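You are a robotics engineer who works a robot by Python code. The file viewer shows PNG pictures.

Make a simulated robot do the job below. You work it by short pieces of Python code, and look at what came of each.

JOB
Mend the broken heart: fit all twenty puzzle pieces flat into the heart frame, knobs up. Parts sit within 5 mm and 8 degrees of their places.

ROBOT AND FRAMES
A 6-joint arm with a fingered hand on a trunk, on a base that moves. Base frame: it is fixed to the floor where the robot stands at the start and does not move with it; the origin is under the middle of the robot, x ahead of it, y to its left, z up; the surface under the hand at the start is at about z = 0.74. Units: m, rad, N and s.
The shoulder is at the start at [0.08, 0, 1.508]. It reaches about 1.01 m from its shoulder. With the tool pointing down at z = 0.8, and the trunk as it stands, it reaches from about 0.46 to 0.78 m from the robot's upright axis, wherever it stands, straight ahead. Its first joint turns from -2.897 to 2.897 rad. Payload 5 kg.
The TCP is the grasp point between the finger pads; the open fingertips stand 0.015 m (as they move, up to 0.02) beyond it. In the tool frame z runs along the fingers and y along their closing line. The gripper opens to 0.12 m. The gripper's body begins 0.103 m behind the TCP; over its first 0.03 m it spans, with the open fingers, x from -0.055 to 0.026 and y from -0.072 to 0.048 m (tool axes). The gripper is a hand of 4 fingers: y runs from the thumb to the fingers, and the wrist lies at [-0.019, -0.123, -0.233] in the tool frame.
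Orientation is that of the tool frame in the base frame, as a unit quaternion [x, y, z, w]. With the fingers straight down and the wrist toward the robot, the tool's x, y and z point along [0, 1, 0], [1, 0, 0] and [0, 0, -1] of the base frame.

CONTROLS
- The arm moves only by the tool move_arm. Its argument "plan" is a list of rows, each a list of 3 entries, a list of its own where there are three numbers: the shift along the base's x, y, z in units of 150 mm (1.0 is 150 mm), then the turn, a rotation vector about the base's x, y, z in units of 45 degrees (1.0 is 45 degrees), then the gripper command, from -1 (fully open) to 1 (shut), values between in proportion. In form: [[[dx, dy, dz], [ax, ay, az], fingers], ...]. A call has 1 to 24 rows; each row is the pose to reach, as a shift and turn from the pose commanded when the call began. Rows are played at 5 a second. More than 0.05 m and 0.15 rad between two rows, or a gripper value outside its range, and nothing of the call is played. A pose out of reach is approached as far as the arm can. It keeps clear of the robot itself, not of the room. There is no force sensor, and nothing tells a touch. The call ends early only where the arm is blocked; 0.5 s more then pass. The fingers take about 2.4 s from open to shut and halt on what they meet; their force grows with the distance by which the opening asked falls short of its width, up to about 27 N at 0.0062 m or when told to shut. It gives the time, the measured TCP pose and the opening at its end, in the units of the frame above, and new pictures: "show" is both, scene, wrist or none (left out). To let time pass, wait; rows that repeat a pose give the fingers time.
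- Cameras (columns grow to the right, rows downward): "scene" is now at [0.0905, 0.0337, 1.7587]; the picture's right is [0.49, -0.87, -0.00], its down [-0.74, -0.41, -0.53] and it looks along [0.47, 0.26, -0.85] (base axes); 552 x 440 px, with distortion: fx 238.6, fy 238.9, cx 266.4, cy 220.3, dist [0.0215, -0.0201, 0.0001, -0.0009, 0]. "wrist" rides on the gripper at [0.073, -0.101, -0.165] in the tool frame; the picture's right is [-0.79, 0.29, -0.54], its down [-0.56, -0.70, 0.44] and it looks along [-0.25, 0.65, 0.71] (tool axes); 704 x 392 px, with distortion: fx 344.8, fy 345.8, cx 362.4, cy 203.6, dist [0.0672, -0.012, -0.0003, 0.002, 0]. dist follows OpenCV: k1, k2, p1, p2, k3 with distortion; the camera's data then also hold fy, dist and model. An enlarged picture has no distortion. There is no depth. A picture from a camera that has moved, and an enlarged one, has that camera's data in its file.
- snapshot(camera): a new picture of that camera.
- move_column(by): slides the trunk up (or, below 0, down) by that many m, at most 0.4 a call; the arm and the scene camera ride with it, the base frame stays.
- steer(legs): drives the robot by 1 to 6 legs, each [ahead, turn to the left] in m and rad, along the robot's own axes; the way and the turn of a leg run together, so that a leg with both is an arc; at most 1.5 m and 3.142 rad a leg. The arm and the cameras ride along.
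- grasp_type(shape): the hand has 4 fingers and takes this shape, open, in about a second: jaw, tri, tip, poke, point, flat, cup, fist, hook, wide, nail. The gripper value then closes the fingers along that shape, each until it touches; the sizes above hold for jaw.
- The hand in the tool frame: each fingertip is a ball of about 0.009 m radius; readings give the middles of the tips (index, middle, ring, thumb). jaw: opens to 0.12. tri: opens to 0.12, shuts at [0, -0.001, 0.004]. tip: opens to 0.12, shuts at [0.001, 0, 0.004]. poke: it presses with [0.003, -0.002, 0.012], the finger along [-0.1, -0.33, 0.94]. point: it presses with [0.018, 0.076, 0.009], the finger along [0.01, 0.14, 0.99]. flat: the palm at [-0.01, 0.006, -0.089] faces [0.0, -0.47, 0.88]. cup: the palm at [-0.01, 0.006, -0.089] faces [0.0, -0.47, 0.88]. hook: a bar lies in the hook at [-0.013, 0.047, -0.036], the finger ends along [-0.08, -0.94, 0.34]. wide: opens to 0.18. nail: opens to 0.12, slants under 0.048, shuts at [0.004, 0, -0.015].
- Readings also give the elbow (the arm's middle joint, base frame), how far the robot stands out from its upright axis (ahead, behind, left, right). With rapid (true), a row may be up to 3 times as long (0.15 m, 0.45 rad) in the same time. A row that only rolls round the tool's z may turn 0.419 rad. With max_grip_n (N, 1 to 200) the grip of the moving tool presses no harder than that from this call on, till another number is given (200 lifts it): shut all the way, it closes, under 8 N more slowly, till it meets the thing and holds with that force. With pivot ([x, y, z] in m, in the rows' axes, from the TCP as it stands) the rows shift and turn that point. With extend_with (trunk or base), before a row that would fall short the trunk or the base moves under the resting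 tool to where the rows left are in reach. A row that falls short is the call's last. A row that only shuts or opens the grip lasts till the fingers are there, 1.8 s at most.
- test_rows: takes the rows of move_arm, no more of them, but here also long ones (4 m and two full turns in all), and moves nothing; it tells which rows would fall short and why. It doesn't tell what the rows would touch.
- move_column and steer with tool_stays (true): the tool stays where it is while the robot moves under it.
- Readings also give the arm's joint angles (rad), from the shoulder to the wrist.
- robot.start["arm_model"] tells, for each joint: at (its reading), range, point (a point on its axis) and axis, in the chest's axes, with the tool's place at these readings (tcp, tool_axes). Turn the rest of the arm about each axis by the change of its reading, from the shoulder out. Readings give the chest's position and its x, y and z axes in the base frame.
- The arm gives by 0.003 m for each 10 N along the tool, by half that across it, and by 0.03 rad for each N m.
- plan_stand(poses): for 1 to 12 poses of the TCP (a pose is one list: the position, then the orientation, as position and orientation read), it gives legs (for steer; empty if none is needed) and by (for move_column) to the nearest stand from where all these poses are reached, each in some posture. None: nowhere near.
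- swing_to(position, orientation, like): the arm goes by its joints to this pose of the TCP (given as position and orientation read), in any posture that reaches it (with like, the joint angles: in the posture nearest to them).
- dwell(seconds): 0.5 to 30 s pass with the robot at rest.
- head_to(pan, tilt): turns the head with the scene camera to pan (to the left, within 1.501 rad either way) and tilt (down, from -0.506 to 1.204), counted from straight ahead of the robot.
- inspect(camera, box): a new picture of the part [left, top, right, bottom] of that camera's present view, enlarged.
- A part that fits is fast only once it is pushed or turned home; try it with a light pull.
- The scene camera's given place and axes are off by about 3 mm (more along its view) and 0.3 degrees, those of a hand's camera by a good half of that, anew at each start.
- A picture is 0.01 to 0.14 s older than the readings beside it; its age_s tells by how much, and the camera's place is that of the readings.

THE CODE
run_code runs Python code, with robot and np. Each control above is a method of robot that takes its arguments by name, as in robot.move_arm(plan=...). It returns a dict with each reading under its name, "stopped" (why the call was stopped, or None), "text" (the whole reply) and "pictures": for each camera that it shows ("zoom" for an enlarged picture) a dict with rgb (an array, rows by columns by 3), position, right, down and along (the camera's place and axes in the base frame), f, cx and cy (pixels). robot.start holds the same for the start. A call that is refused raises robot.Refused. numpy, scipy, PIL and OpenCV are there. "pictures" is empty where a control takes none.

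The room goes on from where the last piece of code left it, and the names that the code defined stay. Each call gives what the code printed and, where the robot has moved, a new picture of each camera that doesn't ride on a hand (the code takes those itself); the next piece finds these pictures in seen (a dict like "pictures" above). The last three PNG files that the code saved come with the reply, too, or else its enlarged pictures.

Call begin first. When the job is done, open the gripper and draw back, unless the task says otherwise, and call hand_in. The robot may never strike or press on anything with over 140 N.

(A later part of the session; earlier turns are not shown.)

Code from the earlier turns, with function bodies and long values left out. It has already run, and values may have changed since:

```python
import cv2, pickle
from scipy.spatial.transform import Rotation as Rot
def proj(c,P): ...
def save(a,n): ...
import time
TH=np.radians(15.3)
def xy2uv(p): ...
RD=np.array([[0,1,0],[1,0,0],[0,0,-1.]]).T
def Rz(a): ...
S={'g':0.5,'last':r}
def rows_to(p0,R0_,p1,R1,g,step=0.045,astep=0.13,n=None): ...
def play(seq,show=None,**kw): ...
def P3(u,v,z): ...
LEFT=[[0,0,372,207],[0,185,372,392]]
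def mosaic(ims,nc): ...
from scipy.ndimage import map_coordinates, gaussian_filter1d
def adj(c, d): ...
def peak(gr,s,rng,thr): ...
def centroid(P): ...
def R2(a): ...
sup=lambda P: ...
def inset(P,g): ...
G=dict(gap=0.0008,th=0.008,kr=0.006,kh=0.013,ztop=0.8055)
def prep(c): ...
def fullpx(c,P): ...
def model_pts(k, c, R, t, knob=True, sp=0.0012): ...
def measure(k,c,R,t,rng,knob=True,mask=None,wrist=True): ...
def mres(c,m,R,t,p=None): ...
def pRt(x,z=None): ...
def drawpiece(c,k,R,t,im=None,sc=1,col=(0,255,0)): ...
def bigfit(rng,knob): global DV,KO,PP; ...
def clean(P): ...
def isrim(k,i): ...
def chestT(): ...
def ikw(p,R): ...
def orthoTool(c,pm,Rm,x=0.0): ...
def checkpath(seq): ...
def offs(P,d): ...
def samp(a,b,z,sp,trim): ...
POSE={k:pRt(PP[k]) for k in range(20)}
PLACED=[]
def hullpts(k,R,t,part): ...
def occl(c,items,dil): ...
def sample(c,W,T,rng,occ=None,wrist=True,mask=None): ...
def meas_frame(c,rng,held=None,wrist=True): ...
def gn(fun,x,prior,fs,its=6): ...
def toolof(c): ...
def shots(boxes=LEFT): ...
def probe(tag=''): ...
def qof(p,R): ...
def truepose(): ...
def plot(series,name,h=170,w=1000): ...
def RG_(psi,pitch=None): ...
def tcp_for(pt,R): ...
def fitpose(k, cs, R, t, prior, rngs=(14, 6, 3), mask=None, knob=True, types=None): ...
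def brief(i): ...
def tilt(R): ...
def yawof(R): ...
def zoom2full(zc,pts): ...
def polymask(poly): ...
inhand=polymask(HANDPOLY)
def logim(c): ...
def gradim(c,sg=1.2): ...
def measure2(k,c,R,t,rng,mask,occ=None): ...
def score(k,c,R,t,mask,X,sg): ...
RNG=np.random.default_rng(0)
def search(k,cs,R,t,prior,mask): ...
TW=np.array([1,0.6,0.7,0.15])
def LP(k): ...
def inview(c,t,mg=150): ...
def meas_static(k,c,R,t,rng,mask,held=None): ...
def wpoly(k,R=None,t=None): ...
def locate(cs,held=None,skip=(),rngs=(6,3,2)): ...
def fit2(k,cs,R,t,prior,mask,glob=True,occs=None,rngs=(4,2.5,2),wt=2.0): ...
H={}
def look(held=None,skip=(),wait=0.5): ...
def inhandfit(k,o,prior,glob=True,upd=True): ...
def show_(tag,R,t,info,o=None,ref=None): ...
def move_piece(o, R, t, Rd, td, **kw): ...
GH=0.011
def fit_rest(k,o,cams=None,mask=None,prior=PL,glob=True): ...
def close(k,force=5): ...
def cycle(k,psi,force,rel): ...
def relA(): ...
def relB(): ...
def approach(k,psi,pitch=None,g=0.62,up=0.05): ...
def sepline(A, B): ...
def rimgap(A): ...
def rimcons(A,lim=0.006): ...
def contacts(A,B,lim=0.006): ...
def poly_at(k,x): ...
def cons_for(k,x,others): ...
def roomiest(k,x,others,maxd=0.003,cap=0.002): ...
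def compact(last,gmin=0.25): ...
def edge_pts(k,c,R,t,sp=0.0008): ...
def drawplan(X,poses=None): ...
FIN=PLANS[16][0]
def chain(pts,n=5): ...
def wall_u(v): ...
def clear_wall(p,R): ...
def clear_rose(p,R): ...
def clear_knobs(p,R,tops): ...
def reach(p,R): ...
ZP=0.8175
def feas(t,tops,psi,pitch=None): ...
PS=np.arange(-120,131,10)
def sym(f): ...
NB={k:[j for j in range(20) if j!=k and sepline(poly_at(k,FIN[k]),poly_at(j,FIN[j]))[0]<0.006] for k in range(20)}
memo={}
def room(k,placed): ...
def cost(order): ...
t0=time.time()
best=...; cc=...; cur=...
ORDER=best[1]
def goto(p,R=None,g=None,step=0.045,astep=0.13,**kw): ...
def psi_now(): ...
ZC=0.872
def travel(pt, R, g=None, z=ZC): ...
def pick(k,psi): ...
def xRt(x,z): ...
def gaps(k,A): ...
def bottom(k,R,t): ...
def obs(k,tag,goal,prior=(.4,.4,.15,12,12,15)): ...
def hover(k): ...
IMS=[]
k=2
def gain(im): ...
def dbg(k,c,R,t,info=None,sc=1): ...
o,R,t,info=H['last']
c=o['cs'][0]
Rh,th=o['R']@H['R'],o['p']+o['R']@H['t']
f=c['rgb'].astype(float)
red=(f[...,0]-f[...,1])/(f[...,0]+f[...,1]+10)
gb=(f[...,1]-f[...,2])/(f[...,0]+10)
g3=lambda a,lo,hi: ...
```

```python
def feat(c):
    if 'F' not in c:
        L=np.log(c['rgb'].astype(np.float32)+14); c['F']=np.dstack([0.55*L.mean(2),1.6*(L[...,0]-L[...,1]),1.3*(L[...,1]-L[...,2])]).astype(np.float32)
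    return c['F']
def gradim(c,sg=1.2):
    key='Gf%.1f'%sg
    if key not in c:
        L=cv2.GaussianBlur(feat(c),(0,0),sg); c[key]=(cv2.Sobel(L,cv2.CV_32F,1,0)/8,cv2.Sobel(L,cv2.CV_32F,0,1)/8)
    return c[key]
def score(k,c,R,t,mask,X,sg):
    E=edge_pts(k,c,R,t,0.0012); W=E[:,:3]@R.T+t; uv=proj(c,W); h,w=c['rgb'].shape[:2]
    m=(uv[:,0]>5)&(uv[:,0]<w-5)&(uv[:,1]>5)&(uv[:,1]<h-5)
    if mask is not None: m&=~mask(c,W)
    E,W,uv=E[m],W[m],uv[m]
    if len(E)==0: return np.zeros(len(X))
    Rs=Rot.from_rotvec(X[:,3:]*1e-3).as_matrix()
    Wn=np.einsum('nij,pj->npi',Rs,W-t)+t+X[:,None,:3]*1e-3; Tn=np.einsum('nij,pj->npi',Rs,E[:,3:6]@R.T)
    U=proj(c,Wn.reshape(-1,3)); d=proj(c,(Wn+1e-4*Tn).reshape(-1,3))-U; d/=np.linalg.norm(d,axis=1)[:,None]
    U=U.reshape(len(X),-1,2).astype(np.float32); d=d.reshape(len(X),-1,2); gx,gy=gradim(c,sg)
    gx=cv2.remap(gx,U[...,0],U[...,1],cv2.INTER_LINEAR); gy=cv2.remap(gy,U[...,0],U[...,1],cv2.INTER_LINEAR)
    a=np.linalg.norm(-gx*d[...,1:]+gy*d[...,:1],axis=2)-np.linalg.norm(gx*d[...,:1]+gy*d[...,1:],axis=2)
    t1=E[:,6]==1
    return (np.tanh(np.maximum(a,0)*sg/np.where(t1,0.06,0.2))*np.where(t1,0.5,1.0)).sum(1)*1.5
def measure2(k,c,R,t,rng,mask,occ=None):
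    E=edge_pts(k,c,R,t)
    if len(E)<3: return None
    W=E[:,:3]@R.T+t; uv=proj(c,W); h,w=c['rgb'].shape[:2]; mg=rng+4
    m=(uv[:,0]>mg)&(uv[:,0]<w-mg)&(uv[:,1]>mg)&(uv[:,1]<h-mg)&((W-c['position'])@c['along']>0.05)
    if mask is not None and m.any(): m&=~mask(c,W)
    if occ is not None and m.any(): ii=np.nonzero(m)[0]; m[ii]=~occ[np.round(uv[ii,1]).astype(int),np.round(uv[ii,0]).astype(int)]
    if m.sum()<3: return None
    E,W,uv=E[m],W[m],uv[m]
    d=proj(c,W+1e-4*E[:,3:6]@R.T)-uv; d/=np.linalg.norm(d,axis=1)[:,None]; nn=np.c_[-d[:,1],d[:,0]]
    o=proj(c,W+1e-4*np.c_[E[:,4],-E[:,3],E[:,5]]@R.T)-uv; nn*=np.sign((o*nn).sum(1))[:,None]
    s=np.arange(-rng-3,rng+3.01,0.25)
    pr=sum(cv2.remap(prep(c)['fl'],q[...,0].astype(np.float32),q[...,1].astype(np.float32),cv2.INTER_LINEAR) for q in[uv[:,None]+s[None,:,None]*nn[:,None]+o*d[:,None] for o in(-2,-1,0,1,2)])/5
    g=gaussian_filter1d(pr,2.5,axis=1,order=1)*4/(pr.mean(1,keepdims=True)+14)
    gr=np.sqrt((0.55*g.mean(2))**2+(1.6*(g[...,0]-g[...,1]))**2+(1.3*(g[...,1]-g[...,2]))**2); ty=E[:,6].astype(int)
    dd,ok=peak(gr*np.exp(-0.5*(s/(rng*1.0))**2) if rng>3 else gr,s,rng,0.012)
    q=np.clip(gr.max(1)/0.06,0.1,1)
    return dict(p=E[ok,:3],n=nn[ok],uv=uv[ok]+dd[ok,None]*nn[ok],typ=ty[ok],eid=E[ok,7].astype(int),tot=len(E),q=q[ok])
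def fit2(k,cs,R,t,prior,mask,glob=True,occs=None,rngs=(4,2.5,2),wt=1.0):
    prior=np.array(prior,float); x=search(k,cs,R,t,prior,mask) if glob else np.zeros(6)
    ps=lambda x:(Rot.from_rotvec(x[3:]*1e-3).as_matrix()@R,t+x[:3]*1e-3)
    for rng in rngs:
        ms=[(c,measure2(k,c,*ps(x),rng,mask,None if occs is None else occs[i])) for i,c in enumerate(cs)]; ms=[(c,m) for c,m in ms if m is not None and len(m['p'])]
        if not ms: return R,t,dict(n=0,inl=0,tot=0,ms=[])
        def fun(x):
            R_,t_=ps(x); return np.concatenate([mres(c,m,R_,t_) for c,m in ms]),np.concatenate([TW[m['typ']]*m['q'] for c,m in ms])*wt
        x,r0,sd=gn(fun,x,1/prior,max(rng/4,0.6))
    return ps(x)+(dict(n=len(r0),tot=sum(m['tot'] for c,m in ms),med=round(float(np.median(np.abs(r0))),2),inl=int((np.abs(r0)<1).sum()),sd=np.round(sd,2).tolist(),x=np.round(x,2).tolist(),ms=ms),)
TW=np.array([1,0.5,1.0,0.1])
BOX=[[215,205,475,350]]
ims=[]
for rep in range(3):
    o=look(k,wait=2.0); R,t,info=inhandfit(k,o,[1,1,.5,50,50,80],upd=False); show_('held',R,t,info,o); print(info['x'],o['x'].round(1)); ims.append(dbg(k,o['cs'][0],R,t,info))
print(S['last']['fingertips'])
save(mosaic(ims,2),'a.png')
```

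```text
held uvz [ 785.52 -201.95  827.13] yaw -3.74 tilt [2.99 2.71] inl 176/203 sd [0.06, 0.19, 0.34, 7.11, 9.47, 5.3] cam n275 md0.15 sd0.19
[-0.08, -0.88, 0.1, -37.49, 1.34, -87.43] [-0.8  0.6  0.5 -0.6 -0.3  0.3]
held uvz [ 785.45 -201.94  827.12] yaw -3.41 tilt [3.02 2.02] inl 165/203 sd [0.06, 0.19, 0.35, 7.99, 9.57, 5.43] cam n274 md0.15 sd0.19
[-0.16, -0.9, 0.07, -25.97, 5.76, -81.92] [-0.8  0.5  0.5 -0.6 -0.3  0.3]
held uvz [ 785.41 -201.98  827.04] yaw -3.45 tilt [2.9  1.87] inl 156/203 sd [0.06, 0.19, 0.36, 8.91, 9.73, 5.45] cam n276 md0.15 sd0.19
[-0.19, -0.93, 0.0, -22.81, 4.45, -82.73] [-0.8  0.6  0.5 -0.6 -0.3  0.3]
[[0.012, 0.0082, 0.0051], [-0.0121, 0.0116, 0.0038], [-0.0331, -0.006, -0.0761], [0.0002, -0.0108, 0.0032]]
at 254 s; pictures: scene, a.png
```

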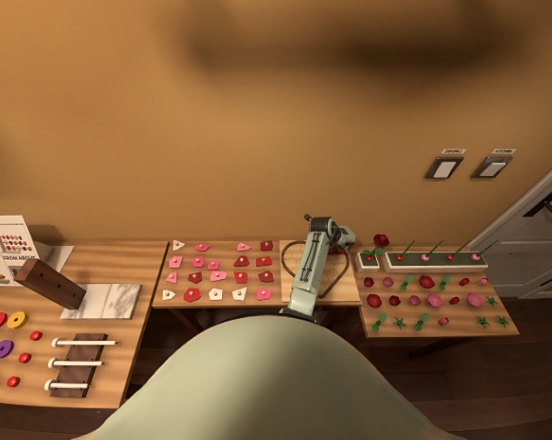

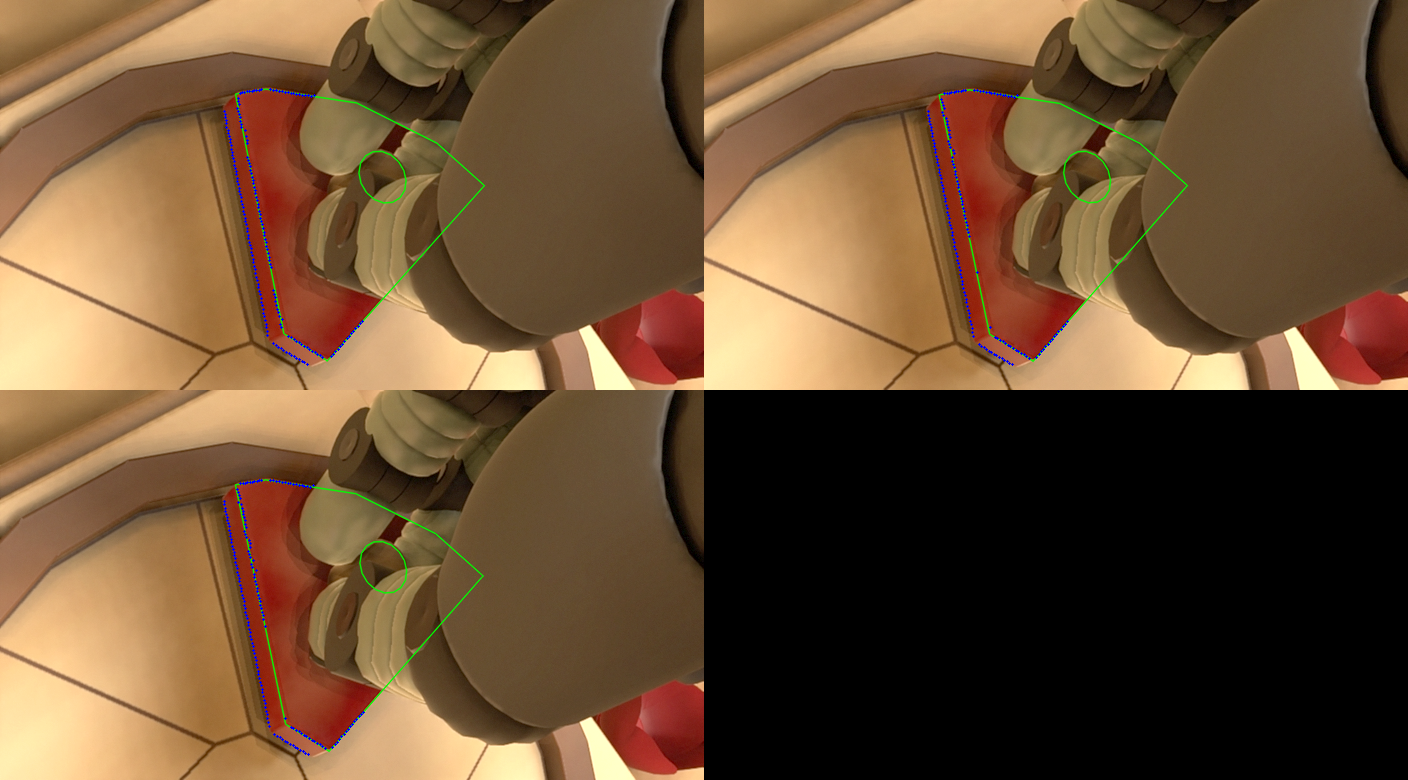

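```python
def obs(k,tag,goal,prior=(.4,.4,.08,6,6,30),upd=True):
    o=look(k); t_old=H['t'].copy(); R_old=H['R'].copy(); R,t,info=inhandfit(k,o,prior,upd=False)
    if info['inl']<0.65*info['tot']:
        R_,t_,i_=inhandfit(k,o,(1,1,.4,35,35,70),upd=False)
        if i_['inl']>info['inl']*1.15: R,t,info=R_,t_,i_
    Rn,tn=o['R'].T@R,o['R'].T@(t-o['p'])
    if upd and info['inl']>0.45*info['tot']: H['R'],H['t']=Rn,tn
    Rd,td=goal; B=bottom(k,R,t); e=np.linalg.norm((B-bottom(k,Rd,td))[:,:2],axis=1).max(); d=t-td
    info['slip']=np.r_[(tn-t_old)*1e3,np.degrees(Rot.from_matrix(Rn@R_old.T).as_rotvec())]
    print('  %s err %s yaw %.2f tilt %s max %.2f | %s | fit %d/%d slip %s cam %d/%.2f'%(tag,np.round(np.r_[xy2uv(d),d[2]]*1e3,1),(yawof(R)-yawof(Rd)+180)%360-180,np.round(tilt(R),1),e*1e3,gaps(k,B[:,:2]) if xy2uv(t)[1]<0.05 else '',info['inl'],info['tot'],np.round(info['slip'],1),o['n'],o['sd'][:3].max()))
    H['last']=(o,R,t,info); return o,R,t,info,e
def servo(o,R,t,Rd,td,tg=None,gain_=1.0,**kw):
    w=Rot.from_matrix(Rd@R.T).as_rotvec(); a=np.degrees(np.linalg.norm(w[:2]))
    w[:2]*=(0 if a<0.7 else 0.6) if tg is None else tg
    return move_piece(o,R,t,Rot.from_rotvec(w).as_matrix()@R,t+(td-t)*gain_,**kw)
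def hover(k,go=True):
    x,cl=roomiest(k,FIN[k],{j:wpoly(j) for j in PLACED},0.004,0.0025); H['x']=x; H['cl']=cl; print('  room %.2f'%(cl*1e3),np.round((x-FIN[k])*[1e3,1e3,57.3],2))
    Rd,td=xRt(x,ZP+0.008+0.006); Rt=Rd@H['R'].T
    if go:
        travel(td,Rt); print('  psi',round(psi_now(),1))
        goto(td+[0,0,0.012]-Rt@H['t'],Rt,step=0.02)
    o,R,t,info,e=obs(k,'high',(Rd,td+[0,0,0.012]),(1,1,.25,25,25,80)); servo(o,R,t,Rd,td+[0,0,-0.002],tg=0.9,step=0.008)
    goal=xRt(x,ZP+0.008+0.002)
    for it in range(9):
        o,R,t,info,e=obs(k,'hover',goal)
        if info['inl']<0.45*info['tot']: raise RuntimeError('poor fit')
        gm=min(gaps(k,bottom(k,R,t)[:,:2]).values())
        if (gm>=min(1.3,cl*1e3-0.45) or it>4 and gm>cl*1e3-0.7) and e<0.002 and t[2]-goal[1][2]<0.0025 and np.abs(tilt(R)).max()<1.3: break
        servo(o,R,t,*goal)
    else: raise RuntimeError('no convergence')
    IMS.append(dbg(k,o['cs'][0],R,t,info)); return o,R,t
def sink(k,o,R,t):
    x=H['x']; Rd,td=xRt(x,ZP+0.0035)
    goto(S['p']+[0,0,td[2]-t[2]],step=0.003)
    o,R,t,info,e=obs(k,'in',(Rd,td)); IMS.append(dbg(k,o['cs'][0],R,t,info))
    if t[2]>ZP+0.0062 or np.abs(tilt(R)).max()>3: raise RuntimeError('not in')
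    return o,R,t
def slide(k,o,R,t,tol=0.0005,nmax=5):
    goal=xRt(FIN[k],ZP+0.0012); tot=np.zeros(3); p0=S['p'].copy()
    for it in range(nmax):
        servo(o,R,t,*goal,step=0.002)
        if it==0: p0=S['p'].copy()
        o,R,t,info,e=obs(k,'slide',goal)
        if e<tol+0.00005*it or np.linalg.norm((S['p']-p0)[:2])>0.0015 or np.abs(tilt(R)).max()>2.5: break
    return o,R,t
def release(k,o,R,t,z=None,g=0.75):
    z=ZP if z is None else z
    goto(S['p']+[0,0,z-0.0002-t[2]],step=0.002)
    o,R,t,info,e=obs(k,'down',xRt(FIN[k],z) if z>0.81 else (Rz(np.radians(yawof(R))),np.r_[t[:2],z]))
    if t[2]>z+0.0006 and t[2]<z+0.002: goto(S['p']+[0,0,z-0.0002-t[2]])
    play([(S['p'],S['R'],1.0)],max_grip_n=1); robot.dwell(seconds=0.7)
    play([(S['p'],S['R'],g)]); S['last']=r=robot.dwell(seconds=0.6); print('  opened',r['width'],r['fingertips'][0],r['fingertips'][1],r['fingertips'][3])
    goto(S['p']+[0,0,0.024],step=0.006)
    POSE[k]=(Rz(np.radians(yawof(R))),np.r_[t[:2],z])
    if z>0.81: PLACED.append(k)
IMS=[]
o,R,t=hover(2,False); o,R,t=sink(2,o,R,t); o,R,t=slide(2,o,R,t)
IMS.append(dbg(k,o['cs'][0],R,t,H['last'][3]))
save(mosaic(IMS,2),'a.png')
```

```text
room 2.50 [-2.14  1.41  0.  ]
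  high err [ -0.9  -0.4 -16.5] yaw -3.12 tilt [2.9 1.9] max 3.16 | {'rim': 2.2} | fit 176/203 slip [-0.7  0.6  0.  -0.7 -1.1  4.7] cam 276/0.19
  hover err [-0.2 -0.3  3. ] yaw -0.01 tilt [0.2 0.5] max 0.43 | {'rim': 2.2} | fit 188/203 slip [-0.   0.  -0.  -0.   0.1 -0.1] cam 306/0.19
  hover err [ 0.2  1.2 -1.5] yaw 3.89 tilt [0.2 0.2] max 3.61 | {'rim': 1.9} | fit 188/205 slip [ 0.3 -0.4  0.   0.3  0.2 -3.4] cam 314/0.18
  hover err [-0.1  0.4  0.7] yaw -0.78 tilt [0.1 0. ] max 0.92 | {'rim': 2.5} | fit 186/205 slip [ 0.1 -0.   0.   0.1  0.1  0.7] cam 276/0.19
  in err [0.1 0.3 0. ] yaw -0.79 tilt [ 0.1 -0. ] max 0.82 | {'rim': 2.3} | fit 187/205 slip [ 0.  -0.   0.   0.1  0.1 -0. ] cam 227/0.19
  slide err [-0.9 -0.4 -0.9] yaw -0.04 tilt [ 0.2 -0.1] max 1.01 | {'rim': 0.1} | fit 192/205 slip [ 0.   0.   0.   0.  -0.1 -0.2] cam 253/0.18
  slide err [-0.3 -0.5 -0.2] yaw -1.83 tilt [ 0.7 -0.1] max 1.60 | {'rim': -0.4} | fit 201/205 slip [-0.4 -0.   0.  -0.  -0.5  1.8] cam 225/0.18
  slide err [ 0.4  0.4 -0. ] yaw -1.19 tilt [0.7 0.5] max 1.17 | {'rim': -0.3} | fit 200/204 slip [-0.1  0.1  0.  -0.1 -0.7  1.3] cam 237/0.18
  slide err [-0.1 -0.7  0.9] yaw 0.37 tilt [0.3 0.3] max 0.95 | {'rim': -0.6} | fit 200/204 slip [ 0.1  0.1  0.   0.2  0.1 -0.6] cam 298/0.18
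  slide err [ 0.1  0.3 -0.4] yaw 0.33 tilt [0.2 0. ] max 0.47 | {'rim': 0.3} | fit 200/204 slip [ 0.  -0.   0.   0.1  0.   0.1] cam 254/0.18
at 264 s; pictures: scene, a.png
```

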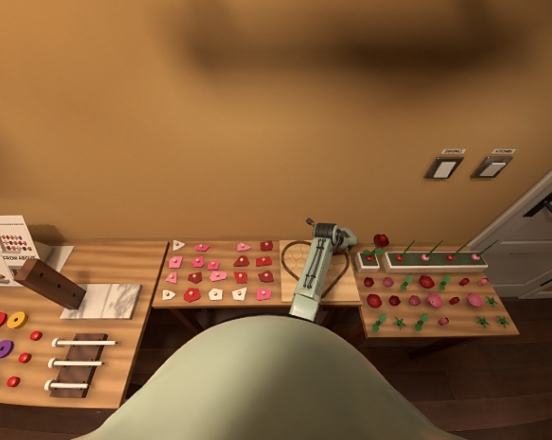

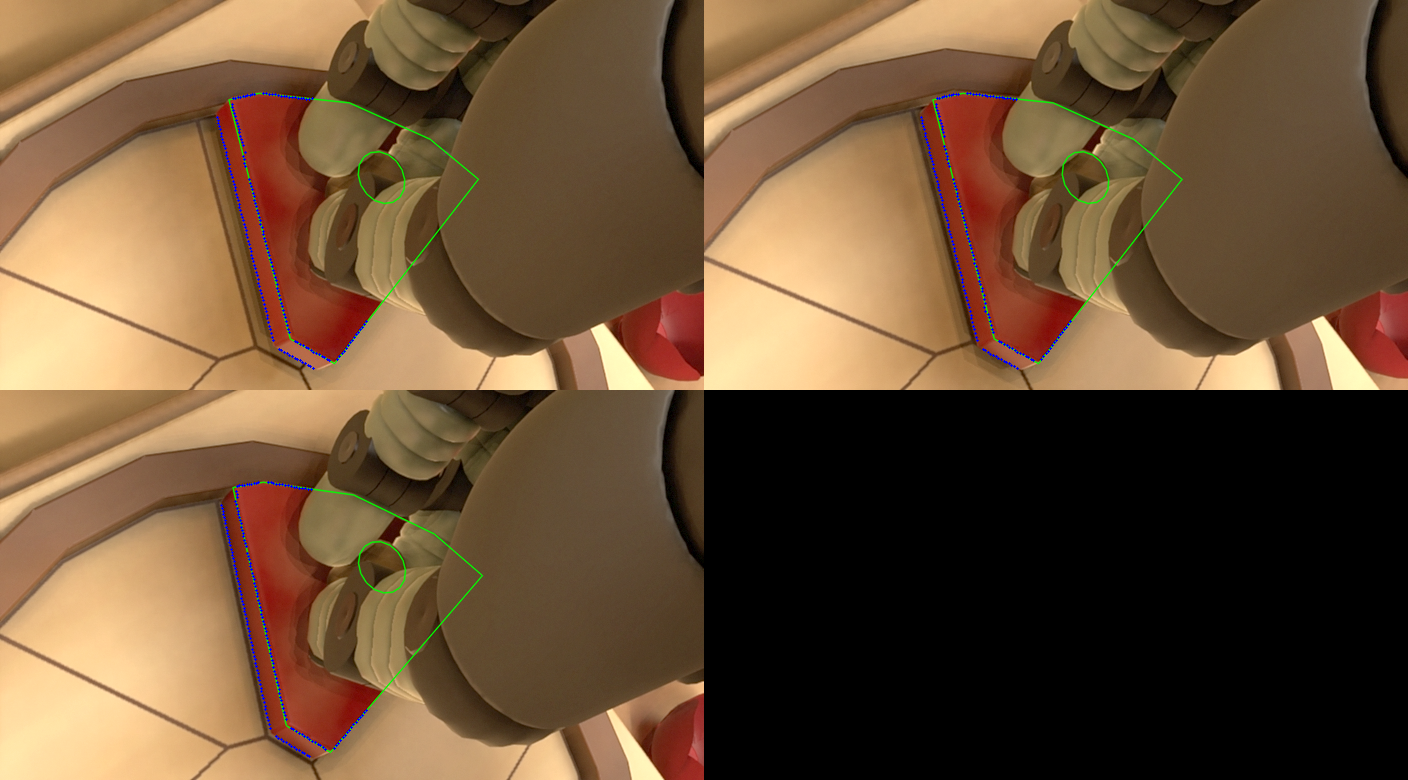

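```python
def fit_static(k,cs,R,t,prior,rngs=(5,3,2)):
    prior=np.array(prior,float); x=np.zeros(6); ps=lambda x:(Rot.from_rotvec(x[3:]*1e-3).as_matrix()@R,t+x[:3]*1e-3)
    for rng in rngs:
        ms=[]
        for c in cs:
            if not inview(c,t,60): continue
            m=meas_static(k,c,*ps(x),rng,None)
            if m is not None and len(m['p']): m['w']=TW[m['typ']]; ms.append((c,m))
            m=measure(k,c,*ps(x),rng,True)
            if m is not None:
                s=m['typ']>=3
                if s.sum()>3: m={a:m[a][s] for a in('p','n','uv','typ')}; m['w']=np.where(m['typ']==3,0.7,0.2); m['tot']=s.sum(); ms.append((c,m))
        if not ms: return R,t,dict(n=0,inl=0,tot=0,ms=[],sd=[9]*6)
        def fun(x):
            R_,t_=ps(x); return np.concatenate([mres(c,m,R_,t_) for c,m in ms]),np.concatenate([m['w'] for c,m in ms])
        x,r0,sd=gn(fun,x,1/prior,max(rng/4,0.6),its=4)
    return ps(x)+(dict(n=len(r0),tot=sum(m['tot'] for c,m in ms),med=round(float(np.median(np.abs(r0))),2),inl=int((np.abs(r0)<1).sum()),sd=np.round(sd,2).tolist(),x=np.round(x,2).tolist(),ms=ms),)
def viewat(u,v,z,psi,boxes=None):
    R=RG_(psi); p=P3(u,v,z)
    if S['p'][2]<0.86: goto(np.r_[S['p'][:2],0.87])
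    goto(p,R); S['last']=robot.dwell(seconds=0.5)
    cs=shots(boxes or LEFT); keep=dict(POSE)
    x,nn,md,sd=locate(cs); return [adj(c,x*1e-3) for c in cs],(nn,round(md,2),np.round(sd[:3].max(),2))
def survey(k,two=False,full=True):
    u,v=xy2uv(POSE[k][1]); pl=list(PLACED)
    R,t=POSE[k]
    cs,q=viewat(min(u+0.01,0.785),max(v-0.06,-0.24),0.89,0)
    R,t,info=fit2(k,cs,R,t,[1,1,.01,.01,.01,25],inhand); POSE[k]=(R,t)
    if two: c2,q2=viewat(u-0.06,v-0.03,0.90,-45); cs=cs+c2
    out=[]
    for j in PLACED:
        R,t,info=fit_static(j,cs,*POSE[j],[.7,.7,.01,.01,.01,15])
        if info['inl']>60 and max(info['sd'][:2])<0.25:
            mv=np.linalg.norm(t-POSE[j][1])*1e3; POSE[j]=(R,t)
            if j==k or mv>0.25: out.append('%d: off %s yaw %.1f moved %.1f fit %d/%d'%(j,np.round(xy2uv(t[:2]-FIN[j][:2])*1e3,1),yawof(R)-np.degrees(FIN[j][2]),mv,info['inl'],info['tot']))
    R,t,info=fit_static(k,cs,*POSE[k],[1,1,1.5,40,40,20])
    print('  survey',q,'; '.join(out),'| free fit dz %.2f tilt %s'%((t[2]-ZP)*1e3,tilt(R)),gaps(k,wpoly(k)))
    ims=[]
    for c in cs:
        im=c['rgb'].copy()
        for j in PLACED:
            if inview(c,POSE[j][1]): drawpiece(c,j,*POSE[j],im=im)
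        ims.append(im)
    H['sv']=cs; return ims
release(2,o,R,t); ims=survey(2,True); save(mosaic(ims,2),'a.png')
```

```text
down err [0.1 0.3 0.8] yaw 0.32 tilt [ 0.2 -0.1] max 0.47 | {'rim': 0.3} | fit 200/204 slip [ 0.  -0.   0.   0.1  0.   0. ] cam 258/0.18
  opened 0.0161 [0.0124, 0.0162, 0.0049] [-0.0131, 0.017, 0.0048] [-0.0007, -0.0177, 0.0027]
  survey (648, np.float64(0.12), np.float64(0.17)) 2: off [-0.2  1. ] yaw 1.8 moved 0.2 fit 332/396 | free fit dz -0.22 tilt [ 0.55 -0.64] {'rim': 0.4}
at 276 s; pictures: scene, a.png
```

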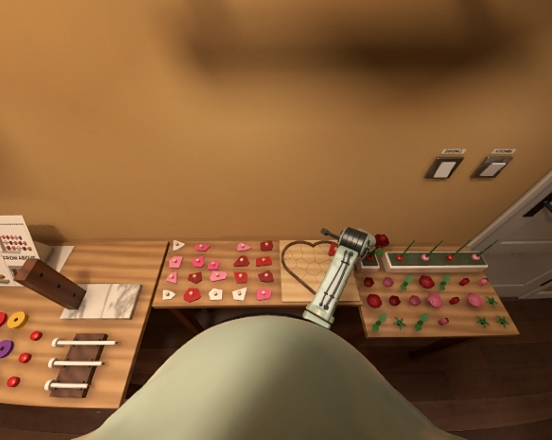

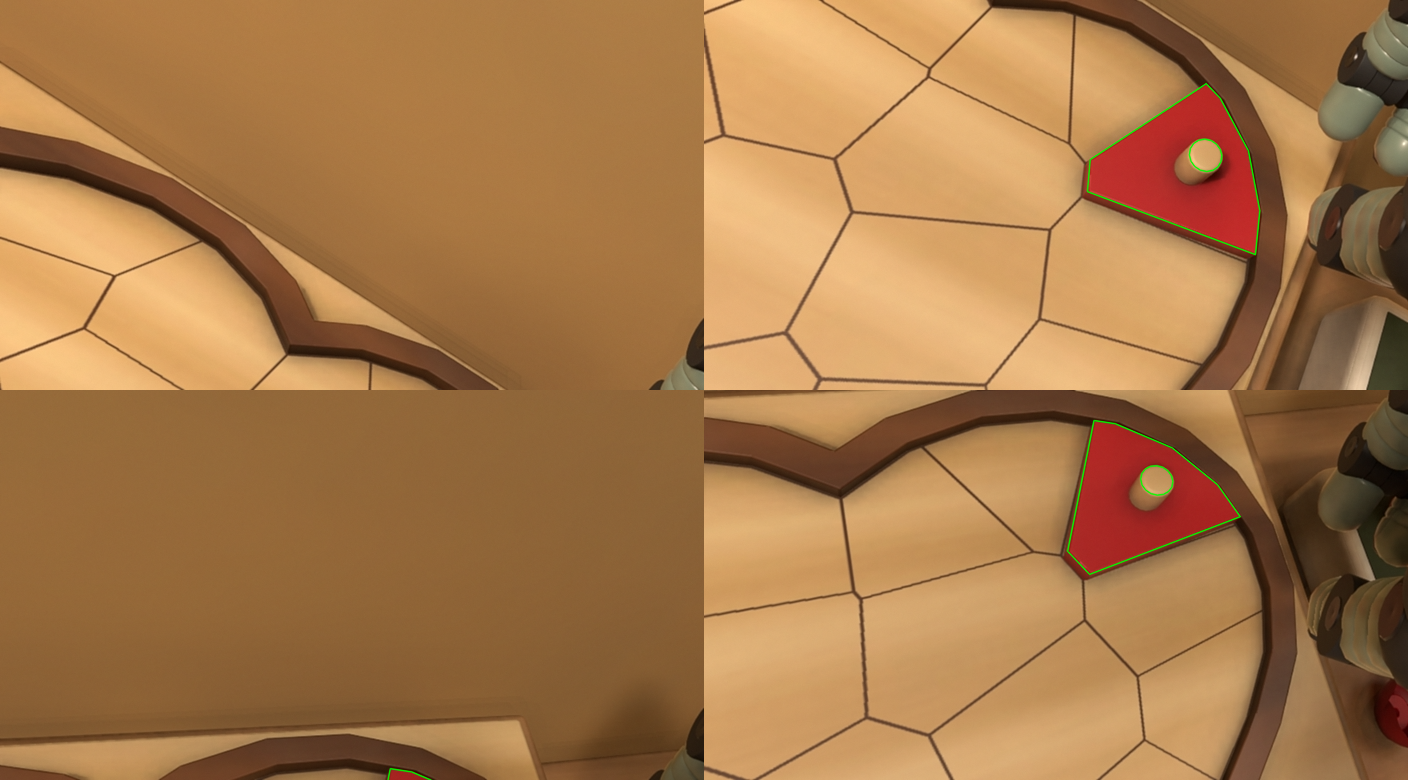

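```python
def pen(t,tops,psi,w=0.0):
    c=0
    for d in(-5,0,5):
        re,wl,kn,ro=feas(t,tops,psi+d)
        if re<0.03 or wl<0.004 or ro<0.015: return 1e9
        c+=(max(0,0.012-wl)*300+max(0,0.2-re)*8+max(0,0.004-kn)*1500*(2 if d==0 else 0.5))/3
    return c+w
PSF=np.arange(-100,111,5)
def wrap(a): return (a+180)%360-180
def place_costs(k): return np.array([pen(np.r_[FIN[k][:2],ZP],[POSE[j][1] for j in PLACED if j!=k],p,((p+10)/50)**2) for p in PSF])
def pick_costs(k,t=None): return np.array([pen(POSE[k][1] if t is None else t,[POSE[j][1] for j in POSE if j!=k],p,((p-15)/70)**2) for p in PSF])
def plan(k):
    turn=wrap(np.degrees(FIN[k][2])-yawof(POSE[k][0])); c1=pick_costs(k); c2=place_costs(k); best=(1e8,)
    for i,p in enumerate(PSF):
        for tt in(turn,turn-360,turn+360):
            j=int(round((p+tt-PSF[0])/5))
            if 0<=j<len(PSF) and c1[i]+c2[j]<best[0]: best=(c1[i]+c2[j],p,p+tt)
    two=c1.min()+c2.min()+2.5
    print('piece',k,'turn %.0f'%turn,'direct',np.round(best,1),'best place',PSF[c2.argmin()],round(c2.min(),1))
    if best[0]<=two: return ('direct',best[1])
    # staging
    spots=[]
    for u in np.arange(0.66,0.761,0.01):
        for v in np.arange(0.10,0.41,0.02):
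            spots.append(((u-0.72)**2*100+(v-0.2)**2*10,u,v))
    p2=PSF[c2.argmin()]; opts=[]
    for pb in range(-30,71,10):
        th=np.degrees(FIN[k][2])-(p2-pb)   # attitude on the staging spot
        d=wrap(th-yawof(POSE[k][0]))
        for i,p in enumerate(PSF):
            if c1[i]<1e8 and -60<=p+d<=100: opts.append((c1[i]+((p+d-15)/70)**2+((pb-15)/70)**2,p,p+d,pb,th))
    for c,p1,pa,pb,th in sorted(opts)[:60]:
        for _,u,v in sorted(spots):
            t=P3(u,v,G['ztop']); A=poly_at(k,np.r_[t[:2],np.radians(th)]); loose=[j for j in POSE if j!=k and j not in PLACED]
            if xy2uv(A)[:,1].min()<0.045: continue
            if any(np.linalg.norm(POSE[j][1]-t)<0.1 and sepline(A,wpoly(j))[0]<0.008 for j in loose): continue
            tops=[POSE[j][1] for j in loose]
            if pen(t,tops,pa)<1 and pen(t,tops,pb)<1: print('  stage at',round(u,2),round(v,2),'psi',p1,round(pa),'then',pb,p2); return ('stage',p1,t,th)
    if best[0]<1e8: return ('direct',best[1])
    raise RuntimeError('no plan')
def putdown(k,t,th):
    Rd=Rz(np.radians(th)); Rt=Rd@H['R'].T; travel(t,Rt); td=t+[0,0,0.012]
    goto(td+[0,0,0.015]-Rt@H['t'],Rt,step=0.02)
    o,R,t_,info,e=obs(k,'high',(Rd,td),(1,1,.25,25,25,80)); servo(o,R,t_,Rd,t+[0,0,0.003],tg=0.9,step=0.007)
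    o,R,t_,info,e=obs(k,'low',(Rd,t)); release(k,o,R,t_,z=G['ztop'])
def do(k,two=False):
    global IMS
    IMS=[]
    for n in range(3):
        pl=plan(k)
        pick(k,pl[1])
        if pl[0]=='direct': break
        putdown(k,pl[2],pl[3]); IMS=[]
    o,R,t=hover(k); o,R,t=sink(k,o,R,t); o,R,t=slide(k,o,R,t); release(k,o,R,t)
    ims=survey(k,two); save(mosaic(IMS+ims[1:2],2),'a.png')
t0=time.time(); do(1); print(time.time()-t0)
```

```text
piece 1 turn 22 direct [  0.8 -40.  -18.2] best place -10 0.0
pick 1 uvz [811.53 380.06 805.47] yaw -21.71 tilt [-0.  0.] inl 262/264 sd [0.04, 0.04, 0.01, 0.01, 0.01, 2.61] cam n168 md0.44 sd0.41
   grasp error [-0.39  0.6   2.5 ]
   grasp error [ 0.39 -0.2   0.  ]
closed w0.0019 uvz [813.27 377.69 805.42] yaw -24.32 tilt [-0.53  0.38] inl 105/110 sd [0.12, 0.13, 0.24, 11.02, 9.5, 6.73] cam n164 md0.21 sd0.26
   tips [0.0112, 0.0114, 0.0053] [-0.012, 0.0105, 0.004] [-0.001, -0.0109, 0.0029] in tool [-0.3   4.52 19.76]
lifted uvz [812.32 377.95 818.55] yaw -23.74 tilt [0.17 1.36] inl 103/108 sd [0.11, 0.12, 0.19, 11.24, 10.02, 6.66] cam n168 md0.28 sd0.31
  room 2.50 [-1.97 -1.69  0.  ]
  psi -16.3
  high err [-0.2  0.5  0. ] yaw -0.20 tilt [0.9 0.2] max 0.63 | {'rim': 2.2} | fit 91/108 slip [-0.   0.   0.1  0.6 -0.5  0.1] cam 211/0.21
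  hover err [-1.  -0.7  1.7] yaw 0.20 tilt [0.3 0.2] max 1.37 | {'rim': 3.4} | fit 83/108 slip [-0.   0.   0.   0.1 -0.   0. ] cam 200/0.20
  in err [-2.7 -0.5 -0. ] yaw -0.30 tilt [0.4 0.2] max 3.03 | {'rim': 4.4} | fit 88/110 slip [ 0.2 -0.3  0.   0.1 -0.1  0.4] cam 203/0.19
  slide err [ 1.  -0.2  0.2] yaw 0.57 tilt [0.5 0.2] max 1.24 | {'rim': -1.1} | fit 87/108 slip [-0.3  0.1 -0.   0.2 -0.  -0.8] cam 159/0.19
  slide err [ 0.1  0.1 -0. ] yaw -0.24 tilt [0.8 0.3] max 0.17 | {'rim': 0.0} | fit 80/109 slip [ 0.2  0.1 -0.   0.1 -0.1  0.7] cam 160/0.19
  down err [0.2 0.1 0.4] yaw -0.47 tilt [0.8 0.3] max 0.37 | {'rim': -0.1} | fit 77/110 slip [ 0.1 -0.  -0.   0.2  0.   0.2] cam 160/0.19
  opened 0.0151 [0.01, 0.0154, 0.0051] [-0.0119, 0.0171, 0.0052] [0.0003, -0.0182, 0.0023]
  survey (414, np.float64(0.13), np.float64(0.2)) 1: off [-0.3  0.6] yaw 2.1 moved 0.3 fit 159/159 | free fit dz -0.04 tilt [0.96 0.5 ] {'rim': -0.7}
114.8132393360138
at 309 s; pictures: scene, a.png
```

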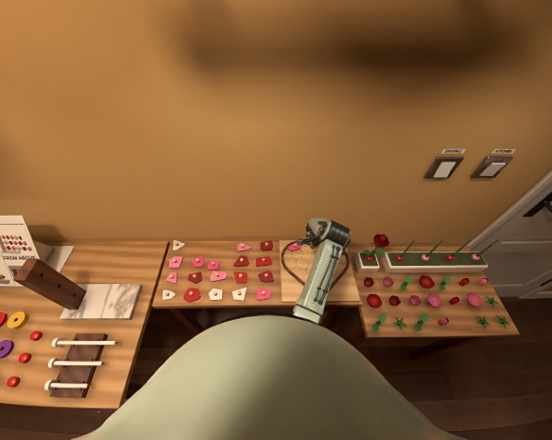

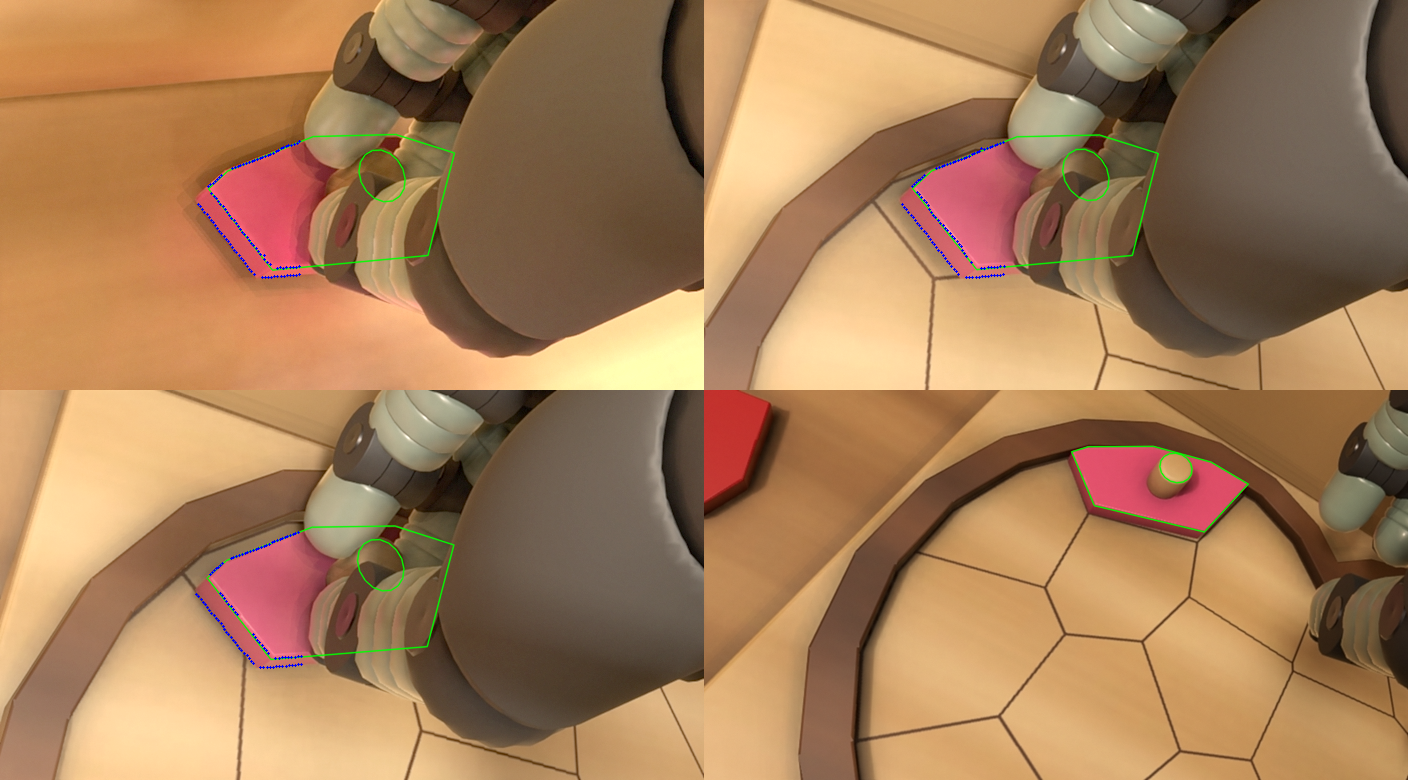

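```python
def sink(k,o,R,t):
    x=H['x']
    if H['cl']<0.0024:
        for it in range(4):
            Rd,td=xRt(x,max(t[2]-0.0022,ZP+0.005))
            gm=min(gaps(k,bottom(k,R,t)[:,:2]).values())
            if gm<0.7: servo(o,R,t,Rd,np.r_[td[:2],t[2] if t[2]>ZP+0.0082 else td[2]])
            else: goto(S['p']+[0,0,td[2]-t[2]])
            o,R,t,info,e=obs(k,'enter',(Rd,td))
            if np.abs(tilt(R)).max()>2.5: IMS.append(dbg(k,o['cs'][0],R,t,info)); raise RuntimeError('tilted')
            if t[2]<ZP+0.0068: break
    Rd,td=xRt(x,ZP+0.0035)
    goto(S['p']+[0,0,td[2]-t[2]],step=0.002)
    o,R,t,info,e=obs(k,'in',(Rd,td)); IMS.append(dbg(k,o['cs'][0],R,t,info))
    if t[2]>ZP+0.0062 or np.abs(tilt(R)).max()>3: raise RuntimeError('not in')
    return o,R,t
def run(k,two=False):
    try: do(k,two)
    except Exception as e:
        print('FAILED',repr(e))
        if 'last' in H: o,R,t,info=H['last']; IMS.append(dbg(k,o['cs'][0],R,t,info))
        if IMS: save(mosaic(IMS,2),'a.png')
        return False
    return True
t0=time.time(); run(9); print(time.time()-t0)
```

```text
piece 9 turn 180 direct [  3.9  90.  -90.2] best place -45 0.5
  stage at 0.74 0.12 psi 55 -20 then 60 -45
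pick 9 uvz [742.06 107.26 805.47] yaw -179.77 tilt [ 0. -0.] inl 353/442 sd [0.03, 0.03, 0.01, 0.01, 0.01, 1.22] cam n0 md0.00 sd1.00
   grasp error [0.04 0.72 1.36]
   grasp error [-0.2  -0.45 -0.59]
closed w0.0000 uvz [743.04 106.96 805.19] yaw 179.31 tilt [1.94 0.02] inl 208/239 sd [0.09, 0.06, 0.17, 6.0, 6.71, 3.98] cam n0 md0.00 sd1.00
   tips [0.0119, 0.0061, 0.0051] [-0.0106, 0.0102, 0.0062] [0.0001, -0.0135, 0.004] in tool [-1.47  1.44 19.57]
lifted uvz [743.93 107.4  820.05] yaw 175.39 tilt [ 6.07 -0.88] inl 215/240 sd [0.09, 0.06, 0.16, 5.66, 6.04, 3.73] cam n0 md0.00 sd1.00
  high err [ 0.1  0.8 13.2] yaw 1.24 tilt [-0.6  3.1] max 1.15 |  | fit 231/240 slip [-0.   0.1  0.1 -1.7 -2.8 -1. ] cam 639/0.20
  low err [-1.9  0.7  3.7] yaw -0.15 tilt [0.  0.4] max 2.09 |  | fit 200/240 slip [ 0.1 -0.  -0.   0.   0.1 -0.2] cam 563/0.19
  down err [0.  0.1 0.8] yaw 0.00 tilt [0.1 0.3] max 0.04 |  | fit 211/240 slip [ 0.  -0.   0.   0.1  0.1  0. ] cam 548/0.19
  opened 0.0176 [0.0108, 0.0153, 0.0048] [-0.0107, 0.0166, 0.0043] [0.0004, -0.017, 0.0025]
piece 9 turn -105 direct [  0.9  60.  -44.8] best place -45 0.5
pick 9 uvz [739.74 120.1  805.47] yaw 104.66 tilt [ 0. -0.] inl 278/328 sd [0.03, 0.03, 0.01, 0.01, 0.01, 1.78] cam n0 md0.00 sd1.00
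   grasp error [-0.25  2.35 -0.15]
   grasp error [ 0.96 -1.36  0.33]
   grasp error [ 0.08 -0.87  0.05]
closed w0.0028 uvz [741.93 121.86 805.35] yaw 101.36 tilt [-0.03 -0.05] inl 85/143 sd [0.1, 0.13, 0.23, 9.99, 9.2, 4.86] cam n0 md0.00 sd1.00
   tips [0.0107, 0.0099, 0.0047] [-0.0114, 0.0106, 0.0042] [0.0007, -0.0102, 0.0027] in tool [-0.93  4.36 19.73]
lifted uvz [741.68 124.06 818.95] yaw 101.31 tilt [0.87 1.45] inl 128/144 sd [0.09, 0.11, 0.19, 7.75, 8.2, 4.52] cam n0 md0.00 sd1.00
  room 2.50 [-4.    2.32  0.09]
  psi -41.2
  high err [-1.6  1.7  0.5] yaw 1.23 tilt [1.2 1.6] max 3.10 | {'rim': 3.3, 2: 4.7} | fit 120/146 slip [-0.1 -0.4  0.2 -0.3 -2.2 -1.1] cam 596/0.15
  hover err [-0.7 -0.1  1.3] yaw 0.17 tilt [0.4 0.3] max 0.85 | {'rim': 2.1, 2: 3.3} | fit 135/145 slip [ 0.1  0.1  0.  -0.2  0.  -0.3] cam 560/0.15
  in err [ 0.5 -0.3  0.7] yaw 0.61 tilt [0.4 0.1] max 0.92 | {'rim': 2.3, 2: 2.4} | fit 118/145 slip [ 0.2 -0.   0.   0.1  0.1 -0.4] cam 545/0.14
  slide err [-0.7 -0.2 -0.2] yaw -0.10 tilt [ 0.2 -0. ] max 0.78 | {'rim': -0.0, 2: 0.3} | fit 113/145 slip [-0.2  0.1 -0.  -0.   0.2  0.3] cam 506/0.14
  slide err [ 0.5 -0.  -0.3] yaw -0.66 tilt [-0.  -0.1] max 0.90 | {'rim': -0.1, 2: -1.2} | fit 103/145 slip [ 0.2  0.  -0.  -0.2  0.2  0.6] cam 500/0.15
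  slide err [-0.5 -0.1  0.5] yaw 0.54 tilt [-0.2 -0.2] max 0.85 | {'rim': 0.1, 2: 0.5} | fit 126/145 slip [-0.1 -0.  -0.  -0.1  0.2 -0.7] cam 513/0.14
  slide err [-0.7  2.2 -0.5] yaw 1.24 tilt [-0.2 -4.5] max 3.42 | {'rim': 2.8, 2: 0.6} | fit 119/148 slip [ 0.9 -1.1 -0.2  3.   3.2 -1. ] cam 515/0.14
  down err [0.8 1.7 0.1] yaw 0.90 tilt [-0.1 -4.9] max 3.06 | {'rim': 2.3, 2: -0.9} | fit 110/145 slip [-0.1  0.6 -0.   0.2  0.2  0.3] cam 497/0.15
  opened 0.0147 [0.0107, 0.0168, 0.0049] [-0.0113, 0.0164, 0.0053] [-0.0005, -0.0175, 0.0039]
  survey (884, np.float64(0.18), np.float64(0.16)) 2: off [0.4 1. ] yaw 0.8 moved 0.6 fit 185/198; 9: off [0.2 1. ] yaw 0.7 moved 0.3 fit 137/193 | free fit dz -0.07 tilt [1.78 0.74] {'rim': 1.1, 2: 0.7}
229.05672883987427
at 373 s; pictures: scene, a.png
```

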